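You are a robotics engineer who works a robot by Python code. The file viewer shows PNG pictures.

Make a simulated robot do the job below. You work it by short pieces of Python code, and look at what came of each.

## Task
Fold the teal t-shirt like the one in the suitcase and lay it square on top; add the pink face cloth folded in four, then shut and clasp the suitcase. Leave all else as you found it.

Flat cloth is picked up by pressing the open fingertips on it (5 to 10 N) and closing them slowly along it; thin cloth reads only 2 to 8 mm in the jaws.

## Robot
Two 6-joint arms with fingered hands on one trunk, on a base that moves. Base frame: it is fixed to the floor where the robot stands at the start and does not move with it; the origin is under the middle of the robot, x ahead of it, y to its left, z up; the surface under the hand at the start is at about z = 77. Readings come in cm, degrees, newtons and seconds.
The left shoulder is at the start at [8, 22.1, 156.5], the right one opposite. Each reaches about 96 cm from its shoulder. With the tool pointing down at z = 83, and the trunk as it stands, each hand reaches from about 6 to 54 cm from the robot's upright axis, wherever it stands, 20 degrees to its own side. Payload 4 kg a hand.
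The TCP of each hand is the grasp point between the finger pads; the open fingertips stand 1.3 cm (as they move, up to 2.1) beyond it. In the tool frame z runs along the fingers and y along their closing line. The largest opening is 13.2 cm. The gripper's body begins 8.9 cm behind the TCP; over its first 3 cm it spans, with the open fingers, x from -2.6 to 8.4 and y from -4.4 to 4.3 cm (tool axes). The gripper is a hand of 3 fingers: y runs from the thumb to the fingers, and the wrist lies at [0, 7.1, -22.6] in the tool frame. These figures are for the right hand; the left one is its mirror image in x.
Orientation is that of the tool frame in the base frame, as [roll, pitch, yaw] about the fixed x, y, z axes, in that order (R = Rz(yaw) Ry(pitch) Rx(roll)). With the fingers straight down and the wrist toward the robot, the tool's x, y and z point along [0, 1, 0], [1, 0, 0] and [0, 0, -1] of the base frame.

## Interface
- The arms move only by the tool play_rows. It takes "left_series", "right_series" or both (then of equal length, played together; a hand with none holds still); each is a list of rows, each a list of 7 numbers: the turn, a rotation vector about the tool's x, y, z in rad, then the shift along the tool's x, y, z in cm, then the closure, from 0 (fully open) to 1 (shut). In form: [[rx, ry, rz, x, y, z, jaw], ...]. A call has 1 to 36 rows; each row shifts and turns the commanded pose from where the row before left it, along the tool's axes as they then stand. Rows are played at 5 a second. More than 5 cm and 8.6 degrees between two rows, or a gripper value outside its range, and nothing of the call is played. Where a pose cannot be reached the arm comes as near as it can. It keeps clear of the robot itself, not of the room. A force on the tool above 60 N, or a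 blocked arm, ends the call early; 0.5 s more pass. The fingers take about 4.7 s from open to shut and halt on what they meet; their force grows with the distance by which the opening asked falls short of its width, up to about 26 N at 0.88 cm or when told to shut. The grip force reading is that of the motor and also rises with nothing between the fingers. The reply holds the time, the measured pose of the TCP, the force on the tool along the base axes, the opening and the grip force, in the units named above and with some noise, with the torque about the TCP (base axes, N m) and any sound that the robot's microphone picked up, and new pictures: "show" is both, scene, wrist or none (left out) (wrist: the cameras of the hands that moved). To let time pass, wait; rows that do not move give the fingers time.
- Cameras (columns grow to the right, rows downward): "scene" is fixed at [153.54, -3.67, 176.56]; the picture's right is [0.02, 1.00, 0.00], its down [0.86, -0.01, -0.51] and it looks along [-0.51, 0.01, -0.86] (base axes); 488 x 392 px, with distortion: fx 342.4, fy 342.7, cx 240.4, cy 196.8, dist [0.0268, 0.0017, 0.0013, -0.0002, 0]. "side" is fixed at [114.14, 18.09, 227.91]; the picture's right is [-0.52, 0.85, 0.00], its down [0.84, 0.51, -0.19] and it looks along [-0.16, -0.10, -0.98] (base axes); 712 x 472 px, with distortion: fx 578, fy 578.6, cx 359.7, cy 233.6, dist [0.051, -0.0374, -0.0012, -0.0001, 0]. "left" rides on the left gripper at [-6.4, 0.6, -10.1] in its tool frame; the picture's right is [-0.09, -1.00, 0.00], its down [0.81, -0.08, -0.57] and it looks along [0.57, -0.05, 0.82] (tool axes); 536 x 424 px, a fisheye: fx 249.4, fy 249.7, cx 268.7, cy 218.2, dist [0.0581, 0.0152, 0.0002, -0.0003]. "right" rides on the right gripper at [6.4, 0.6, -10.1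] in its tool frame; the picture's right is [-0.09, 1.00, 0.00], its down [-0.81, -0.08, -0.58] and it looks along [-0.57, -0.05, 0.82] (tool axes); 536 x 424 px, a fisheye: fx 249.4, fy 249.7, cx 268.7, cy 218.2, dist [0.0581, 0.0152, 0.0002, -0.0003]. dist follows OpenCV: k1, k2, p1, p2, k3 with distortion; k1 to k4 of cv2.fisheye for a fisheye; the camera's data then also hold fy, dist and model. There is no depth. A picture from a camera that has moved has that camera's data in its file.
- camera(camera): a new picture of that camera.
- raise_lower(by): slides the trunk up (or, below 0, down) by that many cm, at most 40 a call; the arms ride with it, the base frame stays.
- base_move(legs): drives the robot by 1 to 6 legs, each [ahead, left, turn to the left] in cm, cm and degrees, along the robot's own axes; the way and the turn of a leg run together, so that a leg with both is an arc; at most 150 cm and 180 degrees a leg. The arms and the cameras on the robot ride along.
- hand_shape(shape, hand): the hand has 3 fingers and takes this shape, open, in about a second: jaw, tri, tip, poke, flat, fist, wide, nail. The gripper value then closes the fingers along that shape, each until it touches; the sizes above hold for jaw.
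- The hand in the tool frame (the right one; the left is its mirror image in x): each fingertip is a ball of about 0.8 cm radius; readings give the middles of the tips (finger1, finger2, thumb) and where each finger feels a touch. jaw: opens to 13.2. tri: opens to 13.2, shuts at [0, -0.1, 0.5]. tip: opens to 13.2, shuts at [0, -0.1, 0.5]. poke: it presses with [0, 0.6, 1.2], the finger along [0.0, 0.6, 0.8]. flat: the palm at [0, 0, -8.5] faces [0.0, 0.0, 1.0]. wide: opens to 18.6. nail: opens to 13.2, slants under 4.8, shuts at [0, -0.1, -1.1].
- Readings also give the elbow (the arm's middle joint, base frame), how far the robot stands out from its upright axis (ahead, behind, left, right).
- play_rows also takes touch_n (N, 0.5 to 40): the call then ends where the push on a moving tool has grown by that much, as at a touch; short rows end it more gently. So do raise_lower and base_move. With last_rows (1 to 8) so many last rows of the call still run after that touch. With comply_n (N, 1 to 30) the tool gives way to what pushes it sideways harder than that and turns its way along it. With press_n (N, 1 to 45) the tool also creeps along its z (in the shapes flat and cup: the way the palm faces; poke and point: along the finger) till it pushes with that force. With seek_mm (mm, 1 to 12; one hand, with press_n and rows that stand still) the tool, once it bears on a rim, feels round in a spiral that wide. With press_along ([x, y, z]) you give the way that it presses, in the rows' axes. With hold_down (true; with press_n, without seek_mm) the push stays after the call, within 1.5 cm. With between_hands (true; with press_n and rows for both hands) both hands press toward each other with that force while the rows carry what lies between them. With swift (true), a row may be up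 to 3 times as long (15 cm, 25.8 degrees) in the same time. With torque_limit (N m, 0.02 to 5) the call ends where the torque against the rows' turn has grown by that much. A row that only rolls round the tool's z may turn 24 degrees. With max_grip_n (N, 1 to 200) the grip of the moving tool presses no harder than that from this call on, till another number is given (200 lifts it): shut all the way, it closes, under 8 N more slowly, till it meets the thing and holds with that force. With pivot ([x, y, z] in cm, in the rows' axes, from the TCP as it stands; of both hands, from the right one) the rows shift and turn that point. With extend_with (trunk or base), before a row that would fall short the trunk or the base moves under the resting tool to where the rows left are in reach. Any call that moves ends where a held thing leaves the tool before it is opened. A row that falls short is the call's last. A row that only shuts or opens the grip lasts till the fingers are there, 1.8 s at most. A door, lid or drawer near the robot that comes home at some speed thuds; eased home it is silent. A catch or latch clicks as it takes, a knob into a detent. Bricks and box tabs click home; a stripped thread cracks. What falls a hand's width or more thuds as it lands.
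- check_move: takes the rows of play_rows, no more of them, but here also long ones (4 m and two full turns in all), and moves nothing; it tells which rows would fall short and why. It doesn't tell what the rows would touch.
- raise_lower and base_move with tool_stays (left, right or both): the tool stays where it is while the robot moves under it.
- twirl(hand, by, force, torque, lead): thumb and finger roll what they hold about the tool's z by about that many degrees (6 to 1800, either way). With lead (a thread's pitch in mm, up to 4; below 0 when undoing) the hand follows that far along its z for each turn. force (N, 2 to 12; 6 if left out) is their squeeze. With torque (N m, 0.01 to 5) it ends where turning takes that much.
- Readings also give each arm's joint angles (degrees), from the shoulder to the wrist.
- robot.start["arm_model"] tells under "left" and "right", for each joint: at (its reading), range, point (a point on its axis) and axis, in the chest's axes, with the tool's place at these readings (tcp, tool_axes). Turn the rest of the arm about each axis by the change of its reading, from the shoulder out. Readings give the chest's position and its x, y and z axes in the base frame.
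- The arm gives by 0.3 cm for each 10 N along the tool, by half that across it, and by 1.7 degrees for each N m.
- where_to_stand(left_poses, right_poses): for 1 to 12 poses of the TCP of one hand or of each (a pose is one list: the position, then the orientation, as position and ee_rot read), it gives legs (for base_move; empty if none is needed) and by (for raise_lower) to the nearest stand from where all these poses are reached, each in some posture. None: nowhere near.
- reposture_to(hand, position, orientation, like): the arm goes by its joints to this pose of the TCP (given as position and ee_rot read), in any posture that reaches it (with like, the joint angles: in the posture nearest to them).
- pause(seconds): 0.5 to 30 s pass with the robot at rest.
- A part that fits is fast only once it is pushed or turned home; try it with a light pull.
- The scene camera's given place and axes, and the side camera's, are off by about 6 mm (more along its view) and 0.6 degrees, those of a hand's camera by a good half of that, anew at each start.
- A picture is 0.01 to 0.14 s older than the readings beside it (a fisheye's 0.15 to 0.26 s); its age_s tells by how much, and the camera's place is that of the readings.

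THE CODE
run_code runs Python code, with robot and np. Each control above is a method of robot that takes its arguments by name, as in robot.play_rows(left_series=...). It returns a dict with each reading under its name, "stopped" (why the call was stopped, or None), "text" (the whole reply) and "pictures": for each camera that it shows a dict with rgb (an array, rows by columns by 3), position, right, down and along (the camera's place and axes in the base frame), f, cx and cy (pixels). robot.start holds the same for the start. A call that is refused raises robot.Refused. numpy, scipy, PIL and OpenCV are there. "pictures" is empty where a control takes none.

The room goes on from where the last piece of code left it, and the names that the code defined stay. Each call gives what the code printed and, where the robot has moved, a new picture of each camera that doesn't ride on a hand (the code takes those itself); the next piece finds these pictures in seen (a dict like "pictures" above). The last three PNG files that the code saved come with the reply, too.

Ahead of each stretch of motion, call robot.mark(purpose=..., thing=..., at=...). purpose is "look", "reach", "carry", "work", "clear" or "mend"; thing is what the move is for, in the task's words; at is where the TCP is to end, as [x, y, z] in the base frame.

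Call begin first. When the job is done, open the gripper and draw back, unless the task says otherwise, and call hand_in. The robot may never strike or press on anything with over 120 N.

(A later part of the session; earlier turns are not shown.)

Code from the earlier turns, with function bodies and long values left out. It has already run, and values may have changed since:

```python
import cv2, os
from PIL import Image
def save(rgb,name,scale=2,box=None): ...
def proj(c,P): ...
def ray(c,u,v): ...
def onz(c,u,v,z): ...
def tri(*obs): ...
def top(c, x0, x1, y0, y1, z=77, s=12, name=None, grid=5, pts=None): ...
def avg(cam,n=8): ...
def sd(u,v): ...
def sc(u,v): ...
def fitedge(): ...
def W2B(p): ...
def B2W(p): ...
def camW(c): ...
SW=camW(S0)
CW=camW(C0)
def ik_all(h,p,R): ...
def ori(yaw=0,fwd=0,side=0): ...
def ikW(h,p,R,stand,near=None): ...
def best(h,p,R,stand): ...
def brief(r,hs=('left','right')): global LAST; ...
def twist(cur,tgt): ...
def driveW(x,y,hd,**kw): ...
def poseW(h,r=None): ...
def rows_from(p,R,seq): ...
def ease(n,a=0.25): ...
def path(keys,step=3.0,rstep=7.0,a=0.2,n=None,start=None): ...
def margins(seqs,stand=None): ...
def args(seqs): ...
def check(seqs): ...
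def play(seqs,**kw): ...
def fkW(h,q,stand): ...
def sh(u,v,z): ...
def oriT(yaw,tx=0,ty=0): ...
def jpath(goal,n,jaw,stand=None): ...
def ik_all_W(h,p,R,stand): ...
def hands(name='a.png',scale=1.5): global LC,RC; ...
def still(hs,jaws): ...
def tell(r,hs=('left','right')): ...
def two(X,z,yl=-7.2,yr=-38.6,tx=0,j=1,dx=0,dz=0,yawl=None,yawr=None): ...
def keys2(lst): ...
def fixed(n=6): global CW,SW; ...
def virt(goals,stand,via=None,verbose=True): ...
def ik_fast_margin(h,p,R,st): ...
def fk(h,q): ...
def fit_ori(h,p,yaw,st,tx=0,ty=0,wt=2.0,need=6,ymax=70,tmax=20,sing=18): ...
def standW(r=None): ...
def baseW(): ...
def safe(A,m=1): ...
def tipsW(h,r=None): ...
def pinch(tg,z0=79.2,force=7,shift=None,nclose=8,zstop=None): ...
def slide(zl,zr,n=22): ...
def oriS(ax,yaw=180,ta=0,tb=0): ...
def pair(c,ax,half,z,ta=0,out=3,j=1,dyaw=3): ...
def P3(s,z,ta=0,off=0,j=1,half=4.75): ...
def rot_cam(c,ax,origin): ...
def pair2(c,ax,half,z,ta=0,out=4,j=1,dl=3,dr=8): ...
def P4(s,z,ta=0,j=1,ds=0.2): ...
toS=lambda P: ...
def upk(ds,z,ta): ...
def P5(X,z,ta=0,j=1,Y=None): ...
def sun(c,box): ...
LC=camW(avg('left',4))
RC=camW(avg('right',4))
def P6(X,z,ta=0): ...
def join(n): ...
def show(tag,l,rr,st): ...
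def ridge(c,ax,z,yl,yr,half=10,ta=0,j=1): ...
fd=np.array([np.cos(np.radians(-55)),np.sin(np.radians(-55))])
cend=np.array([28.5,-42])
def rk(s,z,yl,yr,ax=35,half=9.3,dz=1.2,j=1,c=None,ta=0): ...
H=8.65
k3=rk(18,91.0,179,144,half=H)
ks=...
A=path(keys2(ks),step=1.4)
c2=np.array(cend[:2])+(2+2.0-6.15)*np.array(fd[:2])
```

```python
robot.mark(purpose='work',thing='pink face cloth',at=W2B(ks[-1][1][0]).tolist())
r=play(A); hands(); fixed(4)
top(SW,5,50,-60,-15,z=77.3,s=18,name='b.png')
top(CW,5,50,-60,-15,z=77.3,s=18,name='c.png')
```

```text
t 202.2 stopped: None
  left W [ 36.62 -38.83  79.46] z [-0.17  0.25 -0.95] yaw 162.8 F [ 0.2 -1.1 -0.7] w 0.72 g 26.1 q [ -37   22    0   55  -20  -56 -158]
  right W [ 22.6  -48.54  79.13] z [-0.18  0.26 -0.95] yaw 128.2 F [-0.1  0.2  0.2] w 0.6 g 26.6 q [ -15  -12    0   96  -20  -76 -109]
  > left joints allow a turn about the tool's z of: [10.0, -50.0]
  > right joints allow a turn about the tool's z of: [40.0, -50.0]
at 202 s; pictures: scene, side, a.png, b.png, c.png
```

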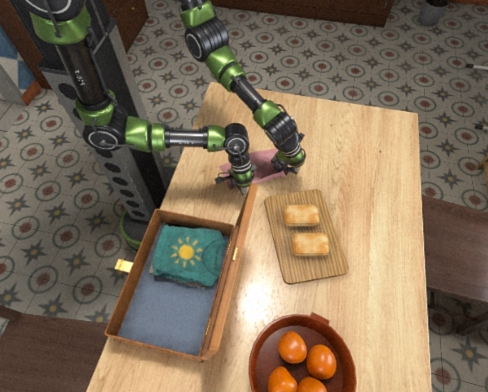

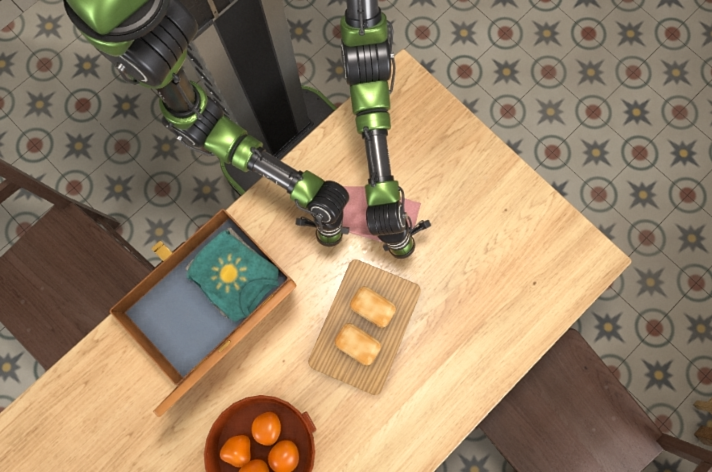

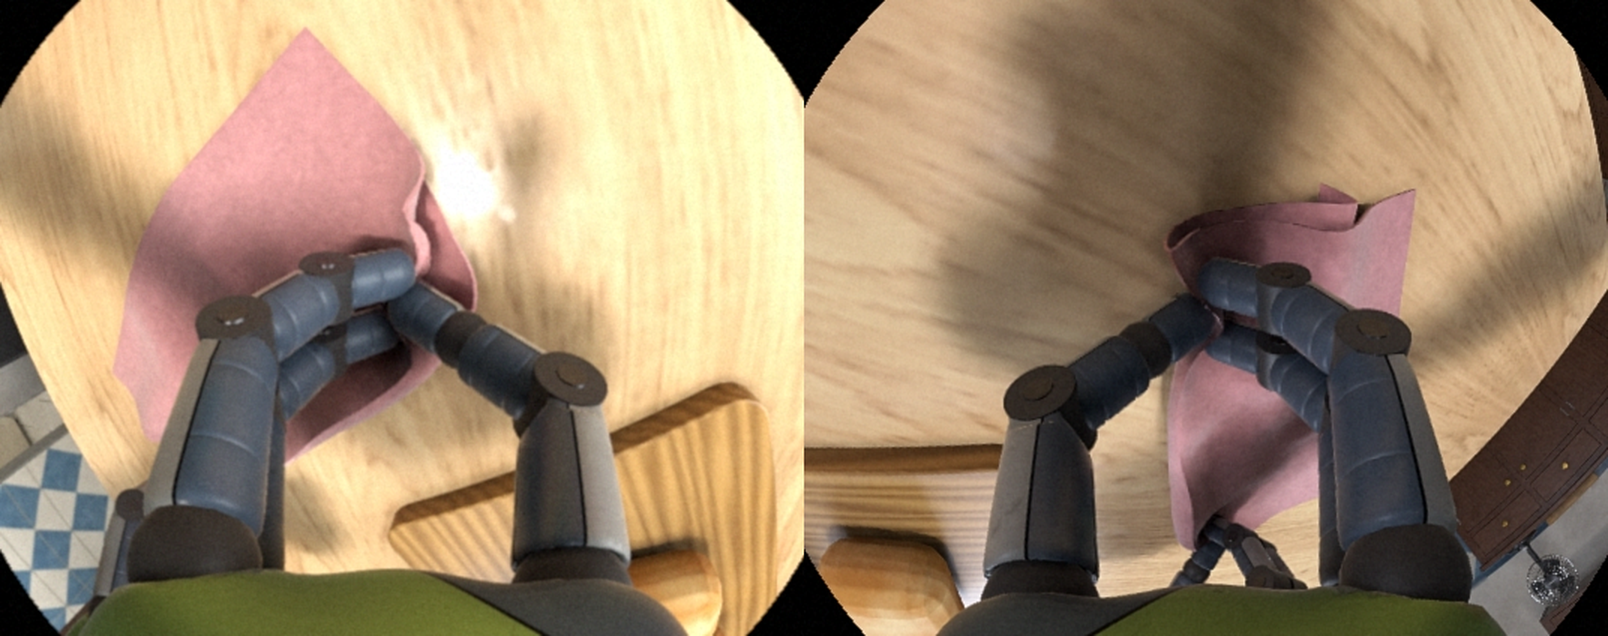

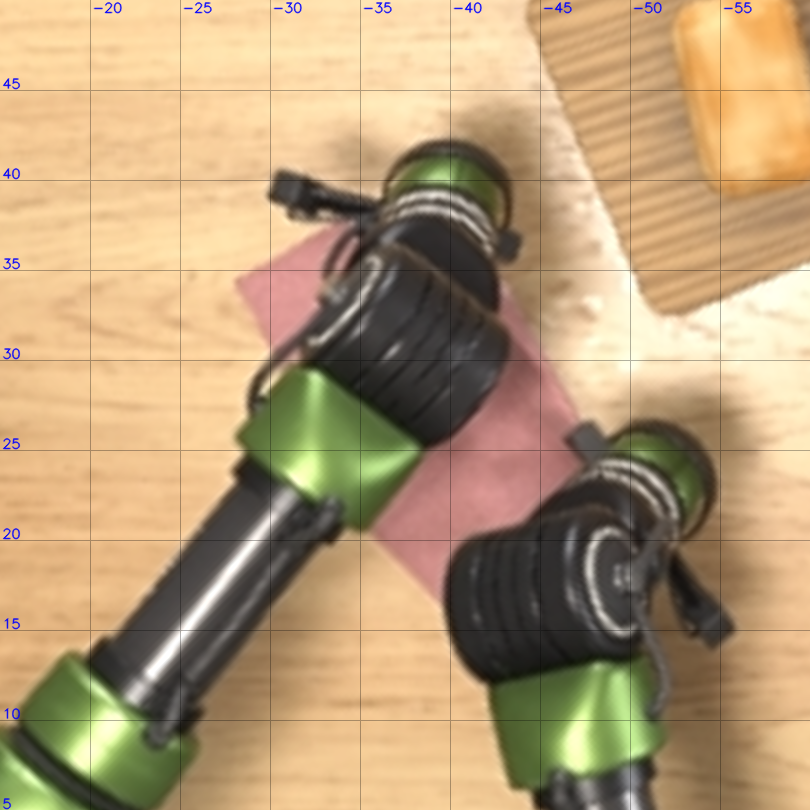

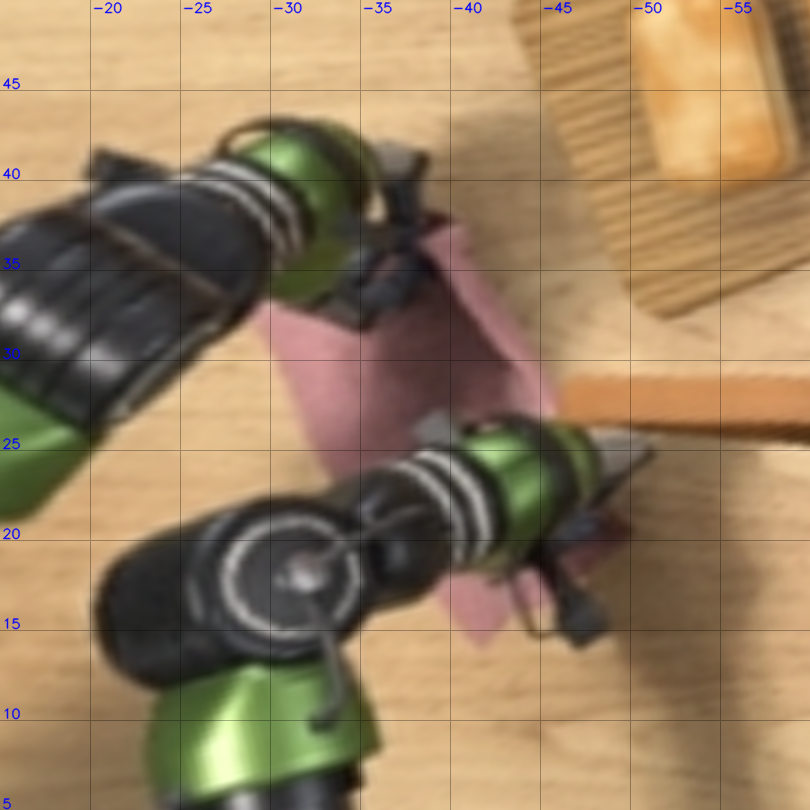

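```python
RA=camW(avg('right',5)); LA=camW(avg('left',5))
save(RA['rgb'],'a.png',6,box=(225,100,425,250))
save(LA['rgb'],'b.png',4,box=(60,0,340,330))
a=top(RA,8,45,-57,-22,z=77.3,s=22,name='c.png')
```

```text
at 202 s; pictures: a.png, b.png, c.png
```

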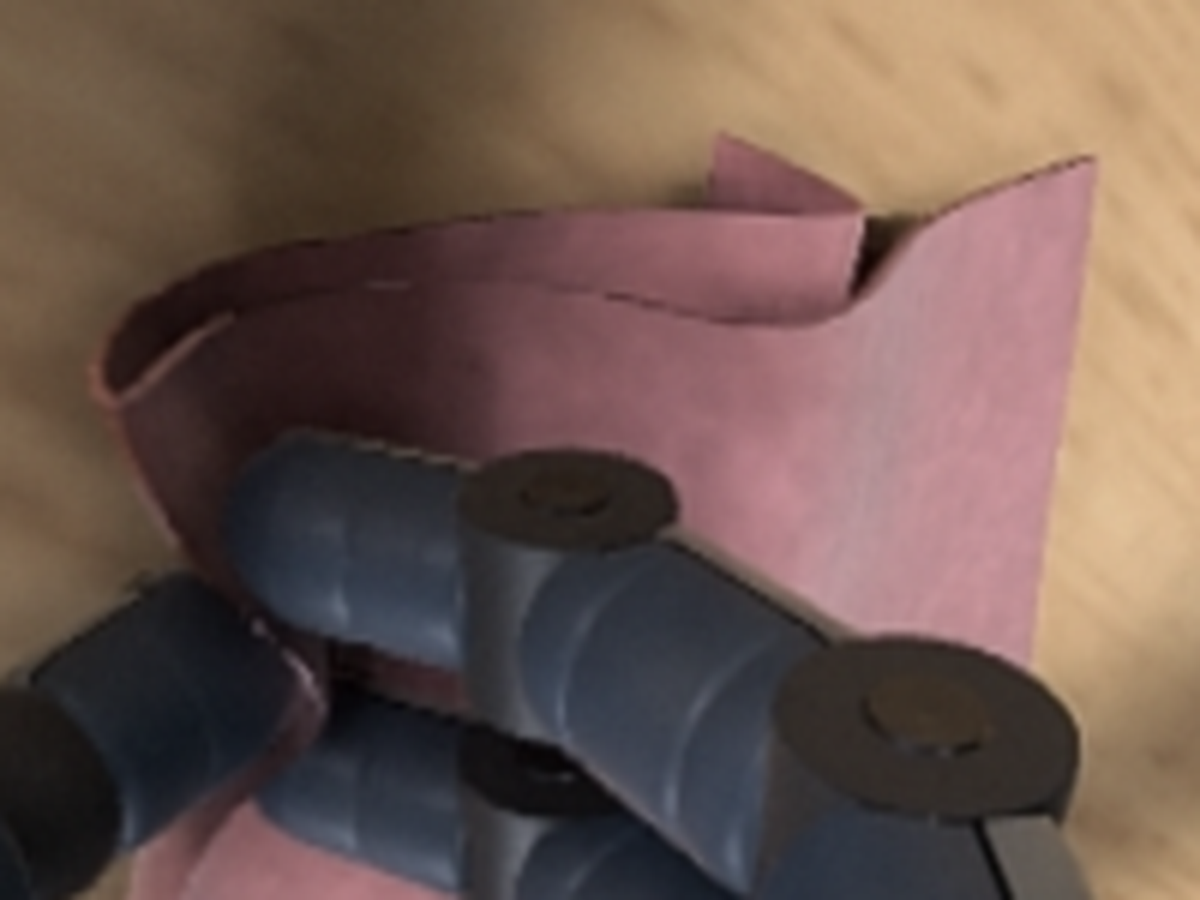

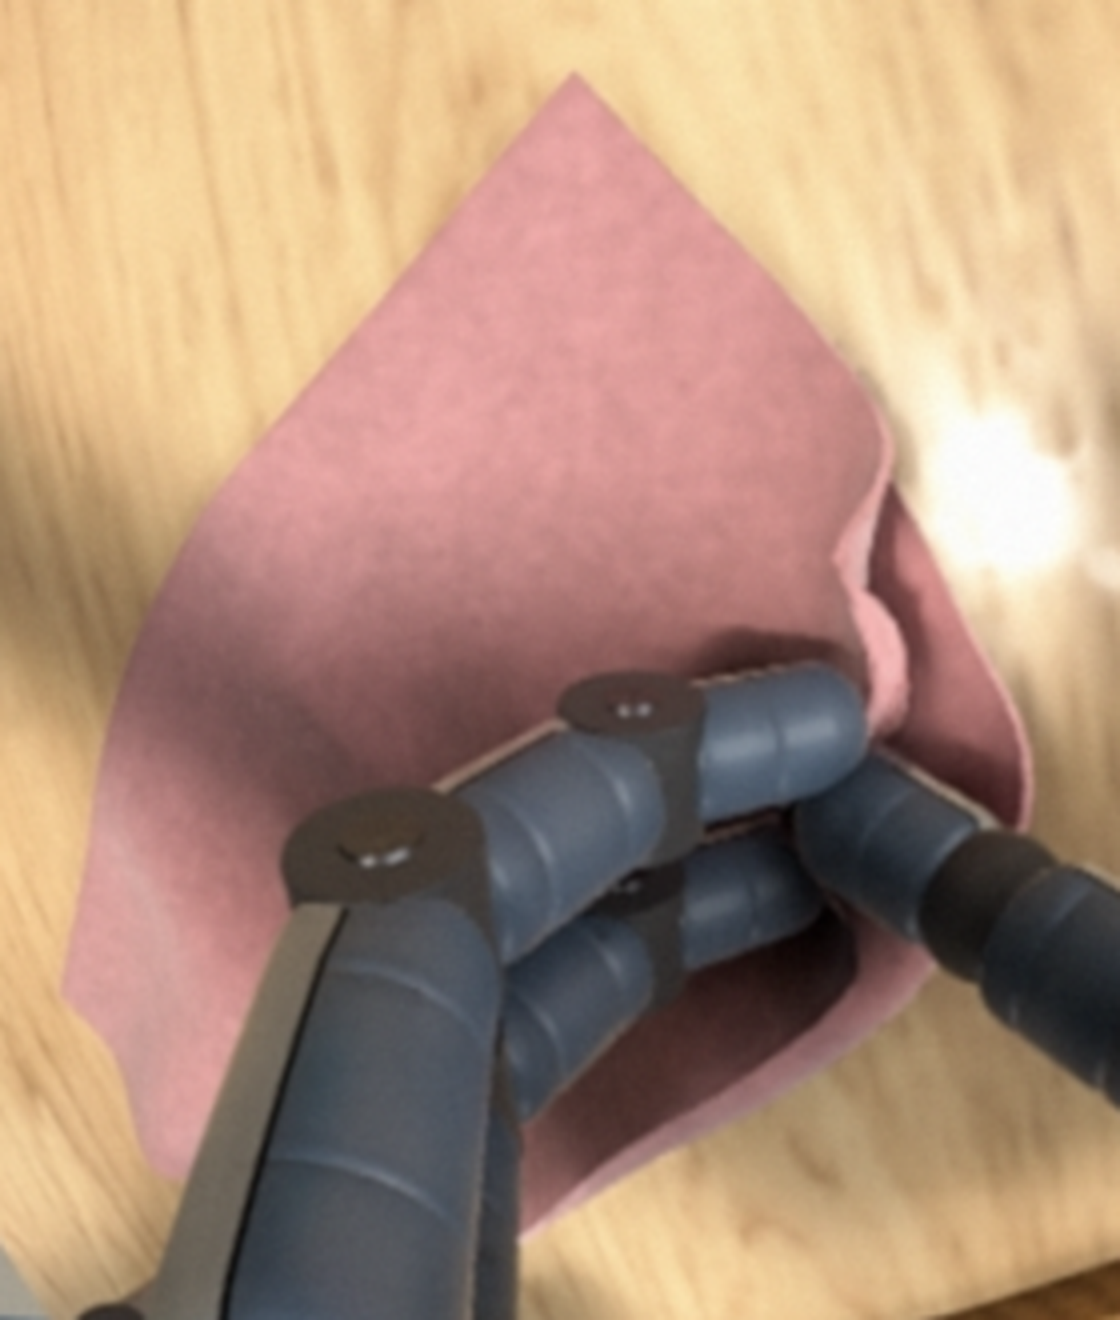

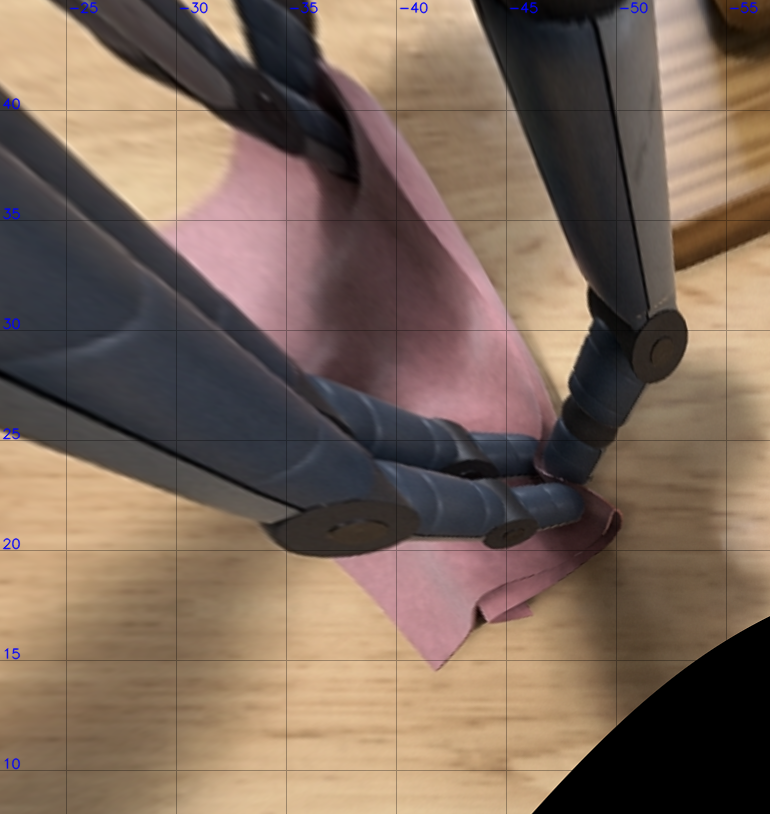

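```python
st=standW()
for ta in (-25,-35):
  for s,z,yl,yr in [(21,89.5,170,132),(21,89.5,162,128),(19,88.5,165,128),(11,87,163,128),(5,84,162,128),(-2,79.5,162,128)]:
    l,r=rk(s,z,yl,yr,half=H,dz=.8,ta=ta); show((ta,s,z,yl,yr),l,r,st)
```

```text
(-25, 21, 89.5, 170, 132) [ -26.   -9.    0.  110.  -21.  -83. -171.] [ -54.  -13.    0.  114.  -16. -101.  -80.]
    [1, 13] every row is in reach
(-25, 21, 89.5, 162, 128) [ -24.   -9.    0.  111.  -15.  -83. -179.] [ -54.  -13.    0.  114.  -15. -104.  -77.]
    [-7, 11] left hand would fall short: row 1 (row 1: joint 6 at its end (1 is at the shoulder); short by 6.4 cm and 2.0 degrees; another posture of the arm reaches the last pose; with extend_with the robot looks for a place from which the rows are in reach)
(-25, 19, 88.5, 165, 128) [ -27.   -7.    0.  107.  -18.  -82. -174.] [ -50.  -14.    0.  113.  -15. -101.  -80.]
    [-2, 14] every row is in reach
(-25, 11, 87, 163, 128) [ -32.    4.    0.   92.  -18.  -80. -170.] [-35. -15.   0. 112. -15. -94. -94.]
    [1, 20] every row is in reach
(-25, 5, 84, 162, 128) [ -34.   13.    0.   76.  -19.  -73. -166.] [ -23.  -14.    0.  106.  -14.  -86. -105.]
    [6, 28] every row is in reach
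(-25, -2, 79.5, 162, 128) [ -37.   29.    0.   44.  -22.  -60. -157.] [ -10.  -10.    0.   94.  -13.  -77. -115.]
    [14, 38] every row is in reach
(-35, 21, 89.5, 170, 132) [ -29.   -4.    0.  103.  -26.  -90. -172.] [-47. -15.   0. 114.  -6. -96. -85.]
    [0, 19] every row is in reach
(-35, 21, 89.5, 162, 128) [ -28.   -4.    0.  104.  -21.  -90. -179.] [-47. -14.   0. 114.  -5. -98. -82.]
    [-7, 16] left hand would fall short: row 1 (row 1: joint 6 at its end (1 is at the shoulder); short by 6.5 cm and 5.0 degrees; another posture of the arm reaches the last pose; with extend_with the robot looks for a place from which the rows are in reach)
(-35, 19, 88.5, 165, 128) [ -29.   -1.    0.   99.  -23.  -89. -175.] [-43. -15.   0. 112.  -5. -96. -85.]
    [-2, 18] left hand would fall short: row 1 (row 1: joint 6 at its end (1 is at the shoulder); short by 1.2 cm and 1.0 degrees; another posture of the arm reaches the last pose; with extend_with the robot looks for a place from which the rows are in reach)
(-35, 11, 87, 163, 128) [ -34.   10.    0.   83.  -22.  -86. -171.] [ -27.  -15.    0.  110.   -5.  -92. -101.]
    [1, 22] every row is in reach
(-35, 5, 84, 162, 128) [ -36.   20.    0.   64.  -22.  -78. -166.] [ -15.  -12.    0.  103.   -4.  -87. -112.]
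    [6, 28] every row is in reach
(-35, -2, 79.5, 162, 128) None [  -4.   -7.    0.   90.   -3.  -79. -123.]
    [-99, 36] every row is in reach
at 202 s; pictures: scene, side
```

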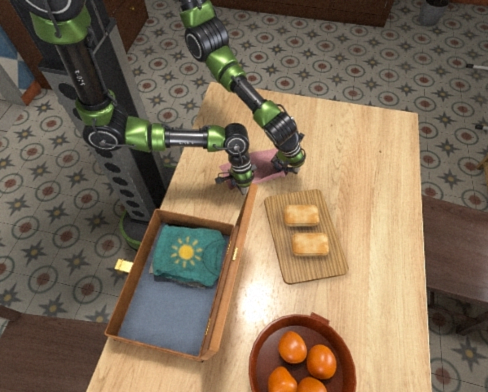

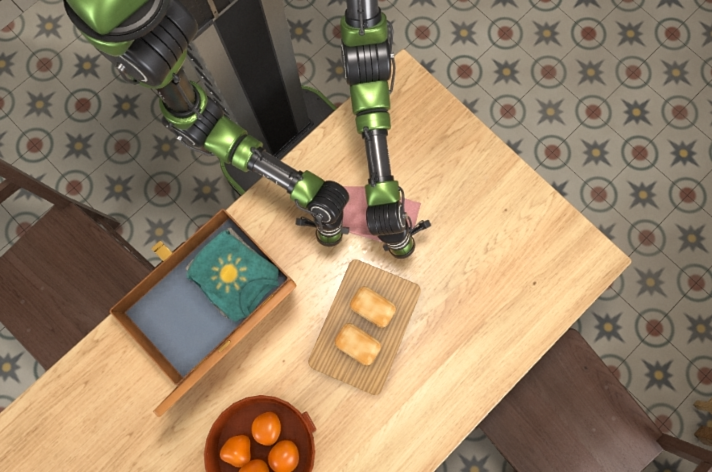

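```python
ks=[rk(0.8,85,165,128,half=H,dz=.6,ta=-24),rk(5,88.6,168,129,half=H,dz=.8,ta=-30),rk(11,90.0,172,130,half=H,dz=.9,ta=-34),rk(19,89.7,175,132,half=H,dz=.9,ta=-35)]
A=path(keys2(ks),step=2.2)
margins(A); check(A)
if safe(A):
    robot.mark(purpose='mend',thing='pink face cloth',at=W2B(ks[-1][1][0]).tolist())
    r=play(A); hands(); fixed(4)
    top(SW,0,45,-50,-5,z=79,s=18,name='b.png')
    save(CW['rgb'],'c.png',7,box=(185,70,305,170))
```

```text
left 14 margins [13, 13, 12, 11, 10, 9, 9, 8, 8, 7, 7, 6, 6, 6]
   max joint step [1. 3. 0. 5. 1. 6. 1.] end q [ -31.   -1.    0.  100.  -29.  -92. -166.]
right 14 margins [37, 35, 31, 28, 25, 22, 20, 19, 19, 19, 19, 19, 19, 19]
   max joint step [4. 1. 0. 3. 2. 4. 4.] end q [-43. -16.   0. 115.  -5. -95. -89.]
n 14 max step [(np.float64(2.26), np.float64(2.6)), (np.float64(2.24), np.float64(2.4))]
every row is in reach
left fingertips at the last pose, as now bent (base frame): [[63.1, 4.5, 90.8], [64.9, 3.4, 89.7], [64.3, 4.9, 90.1]]
right fingertips at the last pose, as now bent (base frame): [[70.4, -13.0, 89.2], [69.4, -10.8, 89.3], [70.8, -11.4, 88.8]]
t 205.5 stopped: None
  left W [ 24.67 -21.51  90.23] z [-0.34  0.47 -0.82] yaw -179.2 F [-0.2 -0.  -1.7] w 0.72 g 25.8 q [ -32   -1    0  100  -30  -92 -166]
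  right W [ 10.51 -31.36  89.19] z [-0.33  0.47 -0.82] yaw 133.5 F [ 0.6 -1.1 -0.3] w 0.6 g 26.5 q [-43 -16   0 115  -6 -95 -88]
  > left joints allow a turn about the tool's z of: [0.0, -60.0]
  > right joints allow a turn about the tool's z of: [20.0, -70.0]
at 206 s; pictures: scene, side, a.png, b.png, c.png
```

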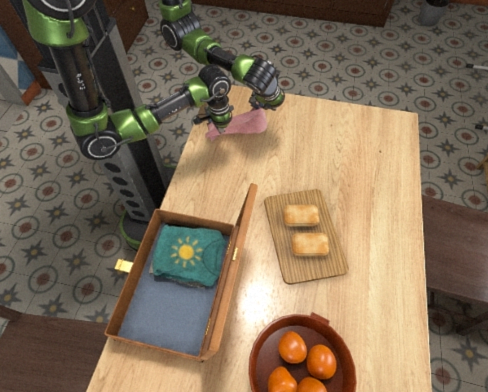

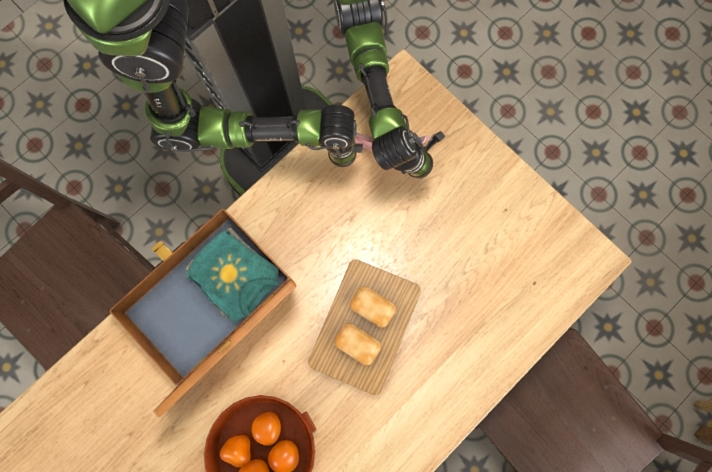

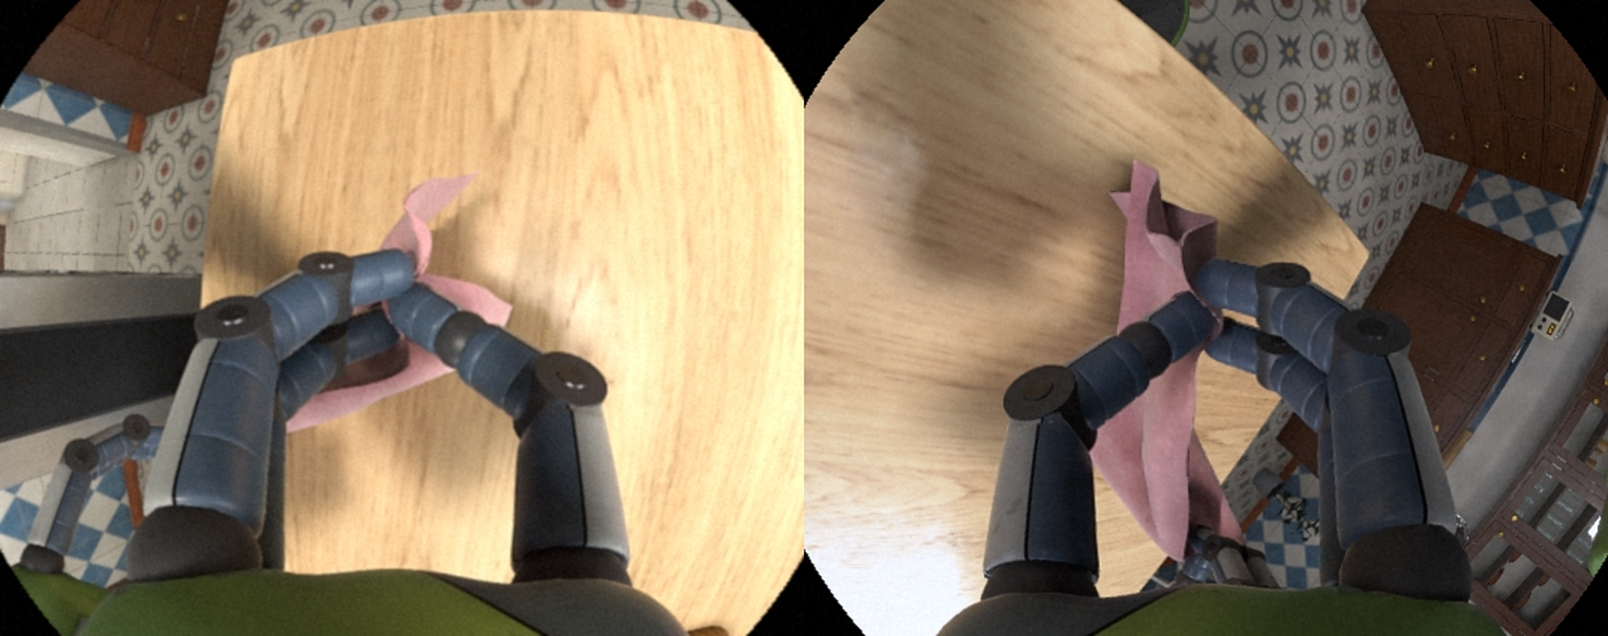

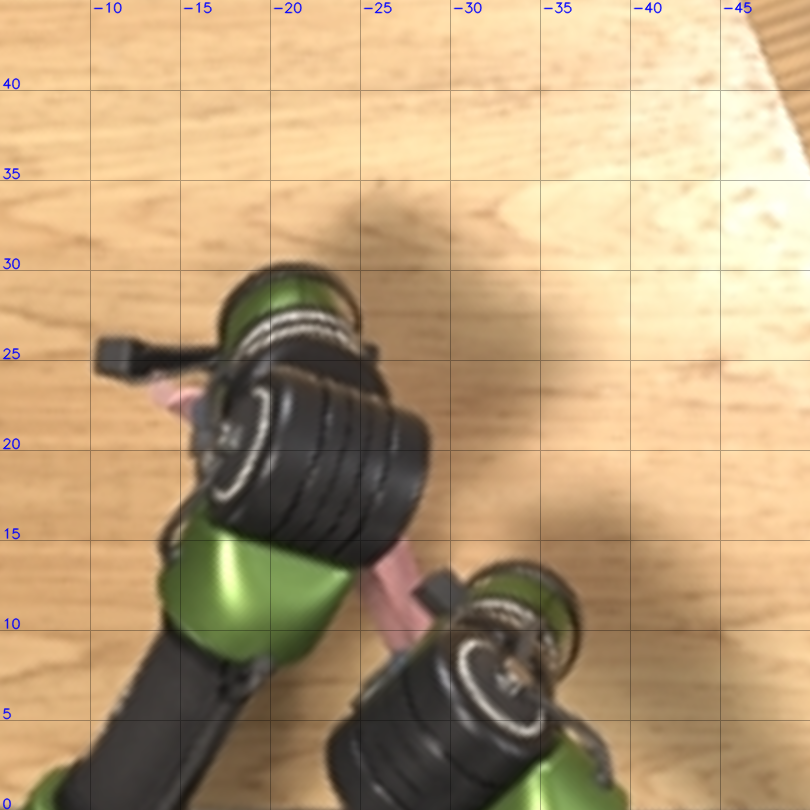

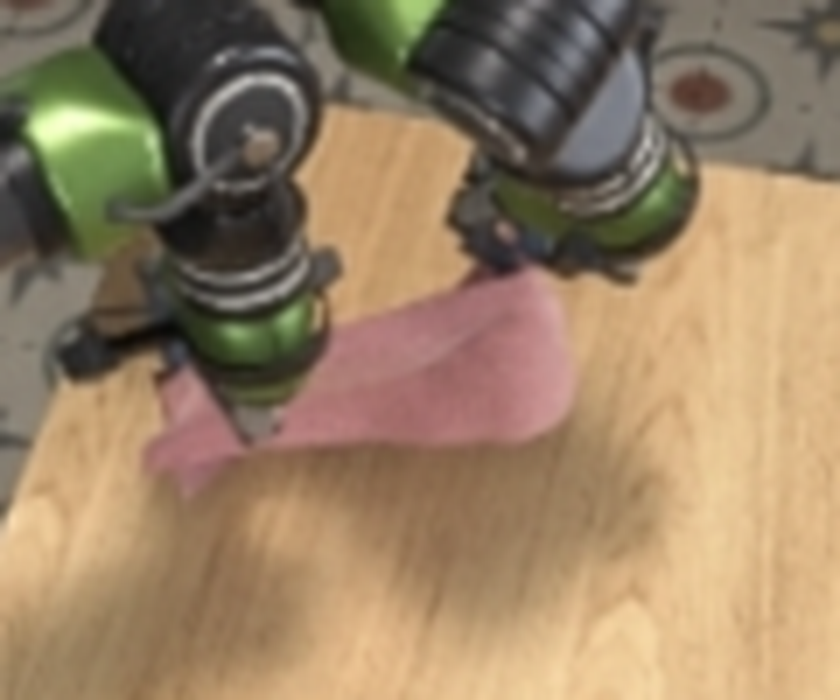

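```python
RA=camW(avg('right',6)); LA=camW(avg('left',6)); fixed(10)
save(RA['rgb'],'a.png',7,box=(180,90,310,230))
save(LA['rgb'],'b.png',5,box=(170,90,370,300))
save(CW['rgb'],'c.png',14,box=(195,95,280,150))
print(RA['position'],LA['position'])
```

```text
[  8.64688001 -39.89914744  97.47      ] [ 28.59061097 -20.52258181 101.56      ]
at 206 s; pictures: a.png, b.png, c.png
```

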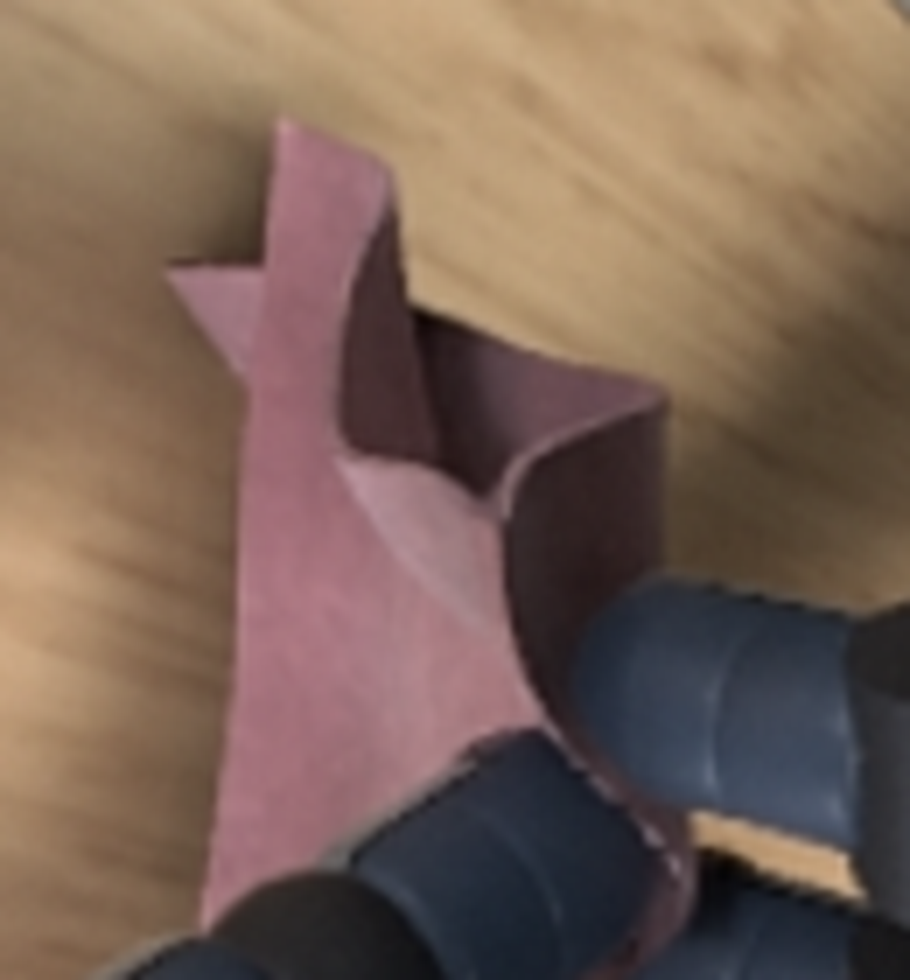

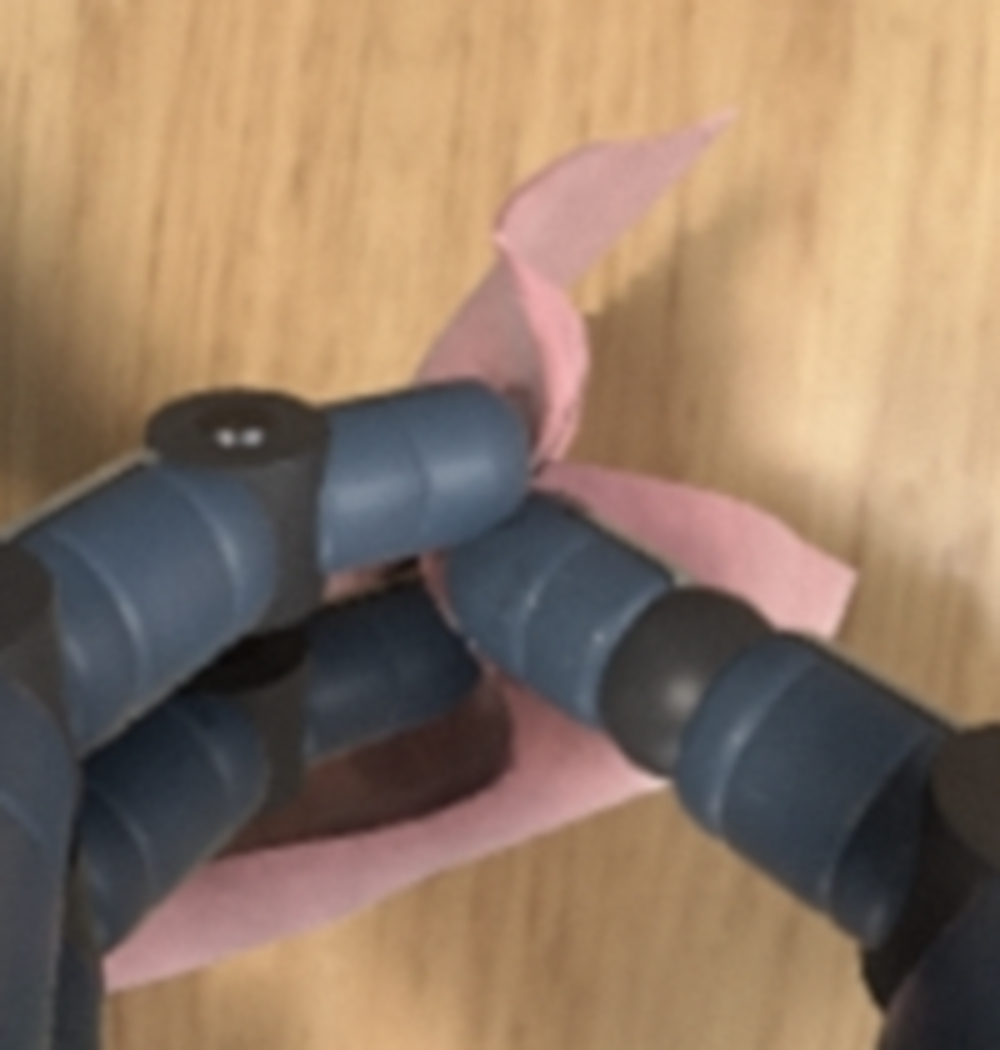

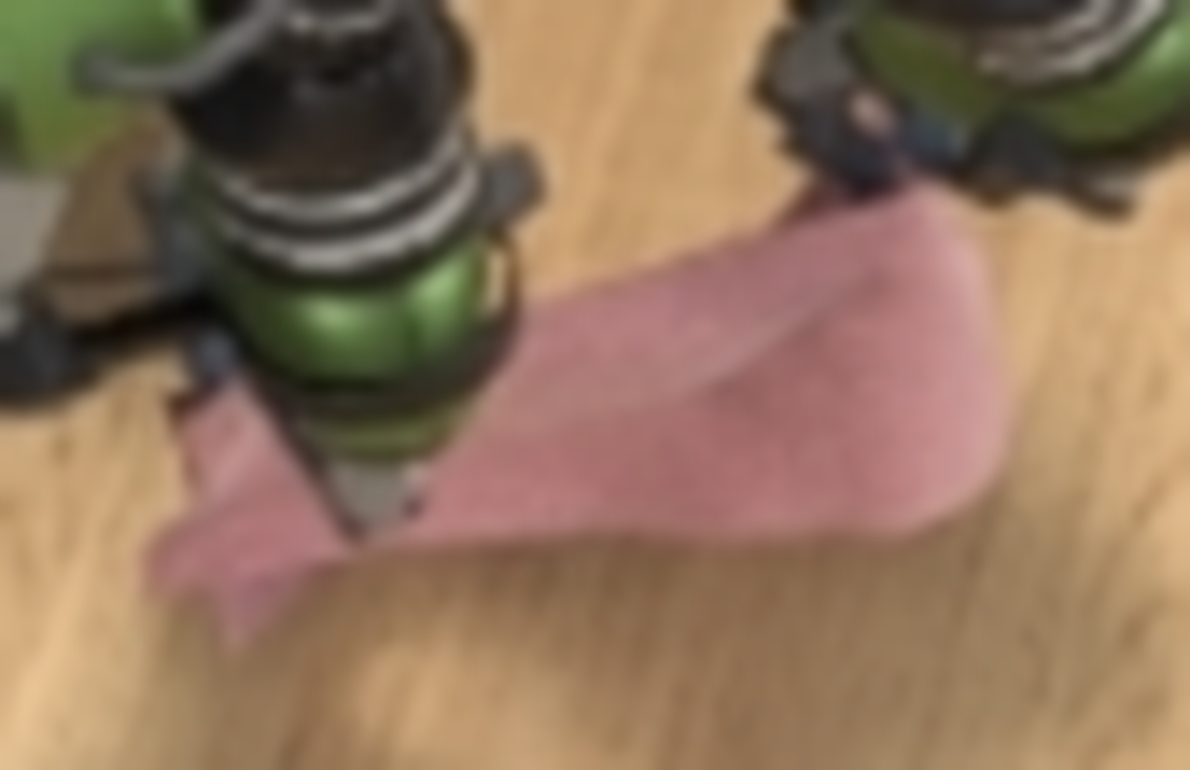

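```python
o=-0.5
f3=np.array([fd[0],fd[1],0]); u3=np.array([-fd[1],fd[0],0])
def rel(p,h):
    d=np.asarray(p)-poseW(h)[0]; return 'fwd %.1f along %.1f dz %.1f len %.1f'%(d@f3,d@u3,d[2],np.linalg.norm(d))
p,e=tri((RA,220+o,107.3+o),(CW,205.7+o,135.9+o)); print('lead R',p,e,rel(p,'right'))
p,e=tri((RA,203.6+o,128.6+o),(CW,211.8+o,141.4+o)); print('trail R',p,e,rel(p,'right'))
for z in (77.1,78,79,80,81):
    print(z,'leadR',rel(onz(RA,220+o,107.3+o,z),'right'),'| trailR',rel(onz(RA,203.6+o,128.6+o,z),'right'))
for z in (77.1,78,79,80,81,82):
    print(z,'trailL',rel(onz(LA,170+738/5+o,90+110/5+o,z),'left'),'| leadL',rel(onz(LA,170+855/5+o,90+572/5+o,z),'left'))
for px in ((360,548),(600,532),(880,535),(990,470)):
    print(px,[rel(onz(CW,195+px[0]/14+o,95+px[1]/14+o,z),'right') for z in (78,79.5,81)])
save(RA['rgb'],'a.png',4,box=(160,90,330,400))
```

```text
lead R [  6.88 -32.35  81.38] [0.1, 0.1] fwd -1.3 along -3.5 dz -7.8 len 8.7
trail R [  8.62 -30.98  77.36] [0.27, 0.27] fwd -1.4 along -1.3 dz -11.8 len 12.0
77.1 leadR fwd -3.2 along -2.6 dz -12.1 len 12.8 | trailR fwd -1.6 along -1.0 dz -12.1 len 12.2
78 leadR fwd -2.8 along -2.8 dz -11.2 len 11.9 | trailR fwd -1.2 along -1.2 dz -11.2 len 11.3
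79 leadR fwd -2.3 along -3.0 dz -10.2 len 10.9 | trailR fwd -0.9 along -1.5 dz -10.2 len 10.3
80 leadR fwd -1.9 along -3.2 dz -9.2 len 9.9 | trailR fwd -0.5 along -1.8 dz -9.2 len 9.4
81 leadR fwd -1.4 along -3.4 dz -8.2 len 9.0 | trailR fwd -0.1 along -2.0 dz -8.2 len 8.4
77.1 trailL fwd -7.7 along 4.9 dz -13.1 len 16.0 | leadL fwd 1.4 along 2.4 dz -13.1 len 13.4
78 trailL fwd -7.4 along 4.9 dz -12.2 len 15.1 | leadL fwd 1.4 along 2.4 dz -12.2 len 12.5
79 trailL fwd -7.0 along 4.9 dz -11.2 len 14.1 | leadL fwd 1.4 along 2.5 dz -11.2 len 11.6
80 trailL fwd -6.6 along 4.8 dz -10.2 len 13.1 | leadL fwd 1.4 along 2.5 dz -10.2 len 10.6
81 trailL fwd -6.3 along 4.8 dz -9.2 len 12.1 | leadL fwd 1.4 along 2.6 dz -9.2 len 9.7
82 trailL fwd -5.9 along 4.7 dz -8.2 len 11.2 | leadL fwd 1.4 along 2.6 dz -8.2 len 8.8
(360, 548) ['fwd -2.8 along 2.5 dz -11.2 len 11.8', 'fwd -1.6 along 2.1 dz -9.7 len 10.0', 'fwd -0.3 along 1.8 dz -8.2 len 8.4']
(600, 532) ['fwd -0.9 along 8.7 dz -11.2 len 14.2', 'fwd 0.3 along 8.2 dz -9.7 len 12.7', 'fwd 1.5 along 7.7 dz -8.2 len 11.4']
(880, 535) ['fwd 2.0 along 15.6 dz -11.2 len 19.3', 'fwd 3.2 along 15.0 dz -9.7 len 18.2', 'fwd 4.4 along 14.5 dz -8.2 len 17.2']
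(990, 470) ['fwd 1.0 along 19.3 dz -11.2 len 22.3', 'fwd 2.2 along 18.7 dz -9.7 len 21.1', 'fwd 3.4 along 18.0 dz -8.2 len 20.1']
at 206 s; pictures: a.png
```

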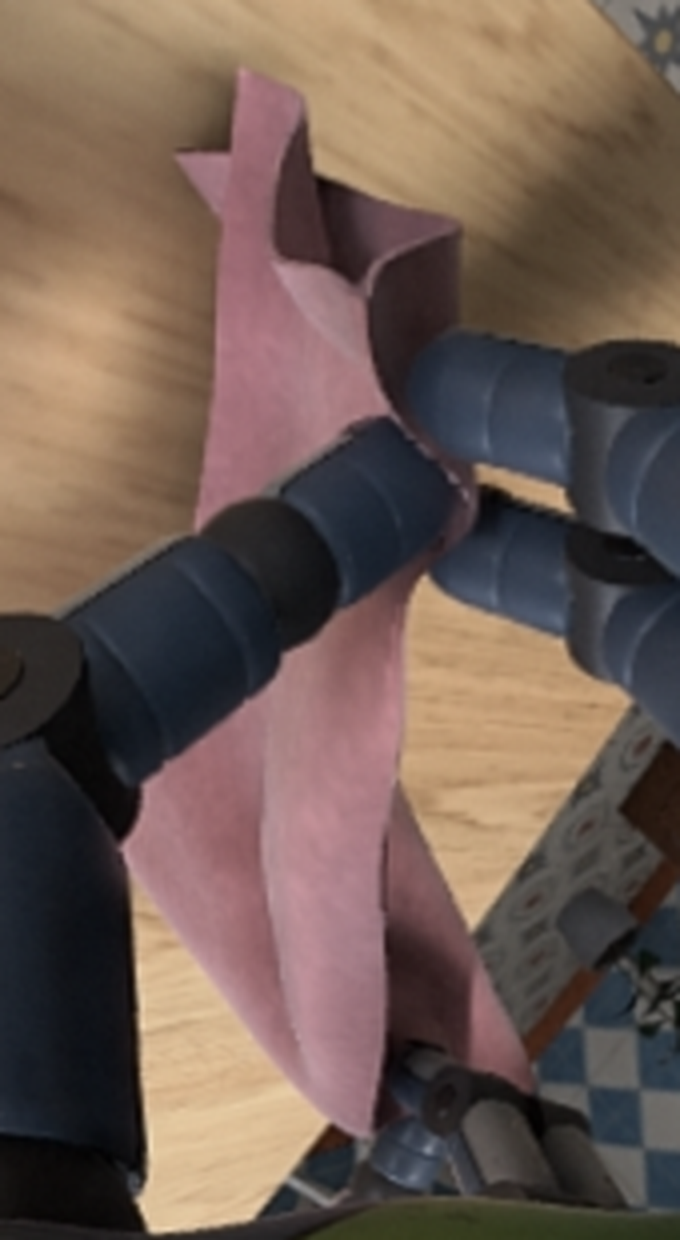

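```python
im=np.array(Image.fromarray(CW['rgb'].astype(np.uint8)).crop((195,95,280,150)).resize((85*16,55*16),Image.BICUBIC))
def dot(P,col,t=''):
    uv=proj(CW,np.asarray(P,float)); q=(int((uv[0]+.5-195)*16),int((uv[1]+.5-95)*16)); cv2.circle(im,q,4,col,-1); cv2.putText(im,t,(q[0]+5,q[1]+4),0,.4,col,1,cv2.LINE_AA)
for z in (77,78,79,80,81,82,83):
    dot(onz(RA,219.5,106.8,z),(0,0,255),str(z)); dot(onz(RA,203.1,128.1,z),(0,120,0),str(z))
    dot(onz(LA,170+855/5+o,90+572/5+o,z),(0,0,0),str(z))
    for px in ((213,400),(125,845)):
        dot(onz(RA,160+px[0]/4+o,90+px[1]/4+o,z),(255,255,0),str(z))
for z in (80,82,84,86,88): dot(onz(RA,180+660/7+o,90+390/7+o,z),(255,0,0),str(z))
dot(poseW('right')[0],(255,255,255),'R'); dot(poseW('left')[0],(255,255,255),'L')
Image.fromarray(im).save('a.png')
print(tipsW('right'),tipsW('left'))
```

```text
[[  9.12142092 -31.55683318  89.20755095]
 [ 11.01218458 -30.14939889  89.4207211 ]
 [ 10.8041644  -31.70881817  88.74003094]] [[ 24.31072588 -20.28018509  90.8182556 ]
 [ 23.68705935 -22.429991    89.68415923]
 [ 25.22475021 -21.50842201  90.04955958]]
at 206 s; pictures: a.png
```

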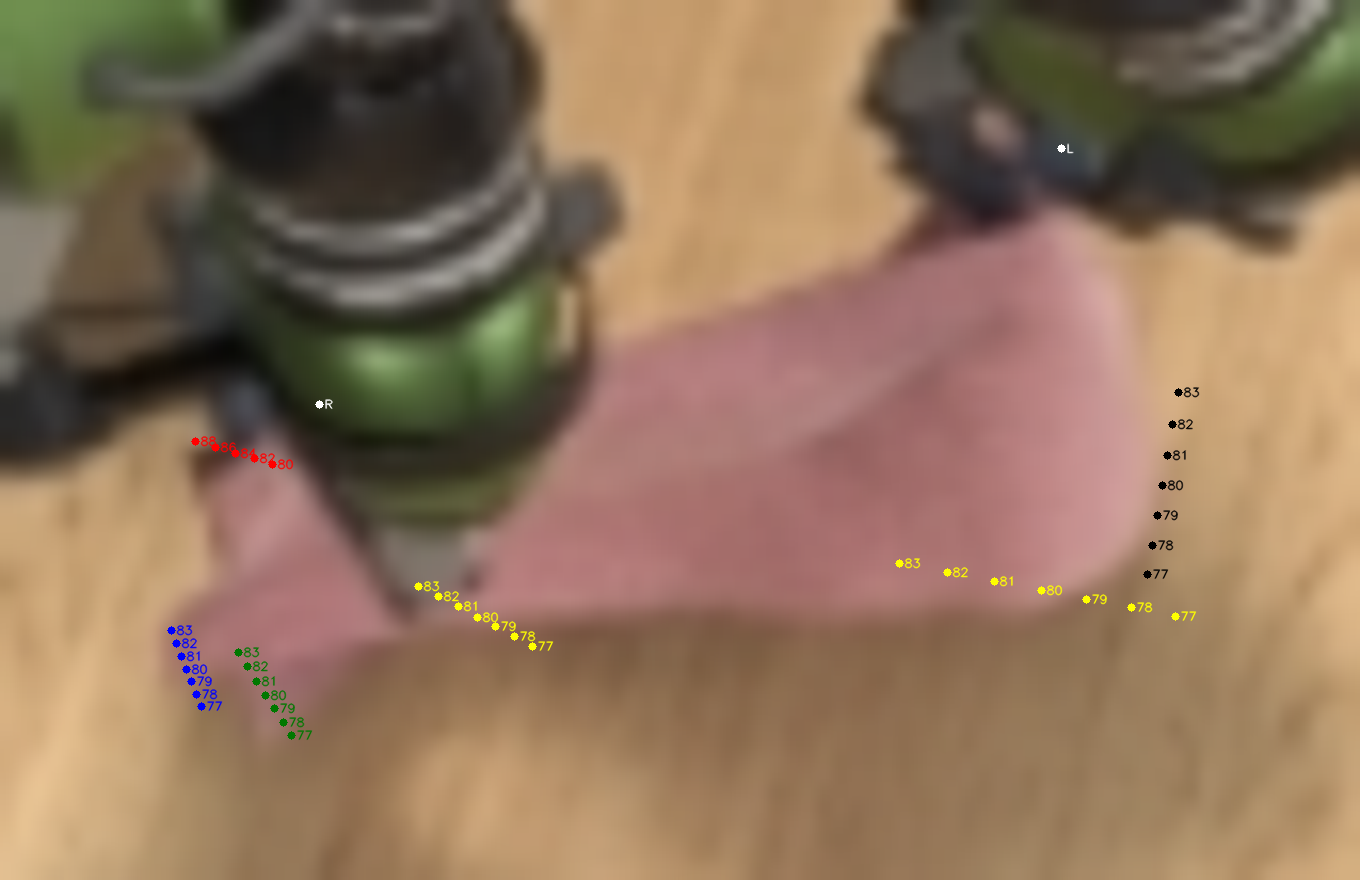

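```python
ks=[rk(17,90.6,174,131,half=H,dz=.3,ta=-36),rk(13,88.2,168,129,half=H,dz=.8,ta=-37),rk(6,86.3,164,128,half=H,dz=1.2,ta=-37),rk(1,83.0,163,128,half=H,dz=1.0,ta=-31),rk(-3,79.4,162,128,half=H,dz=.3,ta=-21)]
A=path(keys2(ks),step=1.6)
margins(A); check(A)
print([(round(float((np.array(cend)-(a[0]+b[0])[:2]/2)@fd),1),round(a[0][2],1),round(b[0][2],1)) for a,b in zip(A['left'],A['right'])])
if safe(A):
    robot.mark(purpose='work',thing='pink face cloth',at=W2B(ks[-1][1][0]).tolist())
    r=play(A); hands(); 
    save(RC['rgb'],'b.png',5,box=(215,90,435,260))
    save(LC['rgb'],'c.png',3,box=(40,0,340,330))
```

```text
left 20 margins [5, 5, 5, 4, 4, 4, 4, 4, 5, 5, 5, 7, 8, 9, 10, 12, 13, 14, 15, 15]
   max joint step [1. 2. 0. 4. 1. 4. 1.] end q [ -37.   28.    0.   46.  -21.  -56. -156.]
right 20 margins [18, 18, 17, 18, 19, 21, 22, 22, 23, 23, 24, 25, 27, 29, 31, 33, 35, 37, 38, 39]
   max joint step [3. 1. 0. 2. 3. 2. 3.] end q [ -11.  -10.    0.   95.  -17.  -76. -114.]
n 20 max step [(np.float64(1.57), np.float64(2.7)), (np.float64(1.65), np.float64(2.7))]
every row is in reach
left fingertips at the last pose, as now bent (base frame): [[83.5, 12.8, 79.9], [85.3, 11.3, 79.3], [85.0, 13.0, 79.5]]
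right fingertips at the last pose, as now bent (base frame): [[90.9, -5.0, 79.1], [90.0, -2.8, 79.2], [91.5, -3.4, 78.8]]
[(18.7, np.float64(90.4), np.float64(89.5)), (18.0, np.float64(90.6), np.float64(90.1)), (17.0, np.float64(90.7), np.float64(90.4)), (15.7, np.float64(90.3), np.float64(89.9)), (14.5, np.float64(89.5), np.float64(88.9)), (13.2, np.float64(88.7), np.float64(87.9)), (11.8, np.float64(88.2), np.float64(87.4)), (10.3, np.float64(87.9), np.float64(86.9)), (8.8, np.float64(87.6), np.float64(86.6)), (7.3, np.float64(87.3), np.float64(86.2)), (5.9, np.float64(86.9), np.float64(85.7)), (4.6, np.float64(86.2), np.float64(85.0)), (3.3, np.float64(85.3), np.float64(84.2)), (2.1, np.float64(84.4), np.float64(83.3)), (0.9, np.float64(83.4), np.float64(82.4)), (-0.3, np.float64(82.4), np.float64(81.6)), (-1.4, np.float64(81.3), np.float64(80.7)), (-2.2, np.float64(80.5), np.float64(80.0)), (-2.7, np.float64(79.9), np.float64(79.5)), (-3.0, np.float64(79.6), np.float64(79.2))]
t 211.1 stopped: None
  left W [ 37.29 -39.46  79.61] z [-0.2   0.29 -0.93] yaw 163.8 F [ 0.3 -0.9 -0.5] w 0.68 g 26.0 q [ -37   27    0   48  -22  -57 -156]
  right W [ 23.14 -49.43  79.22] z [-0.21  0.3  -0.93] yaw 128.3 F [-0.5 -0.4  0.8] w 0.6 g 26.5 q [ -11  -10    0   95  -17  -76 -114]
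  > left joints allow a turn about the tool's z of: [10.0, -40.0]
  > right joints allow a turn about the tool's z of: [40.0, -40.0]
at 211 s; pictures: scene, side, a.png, b.png, c.png
```

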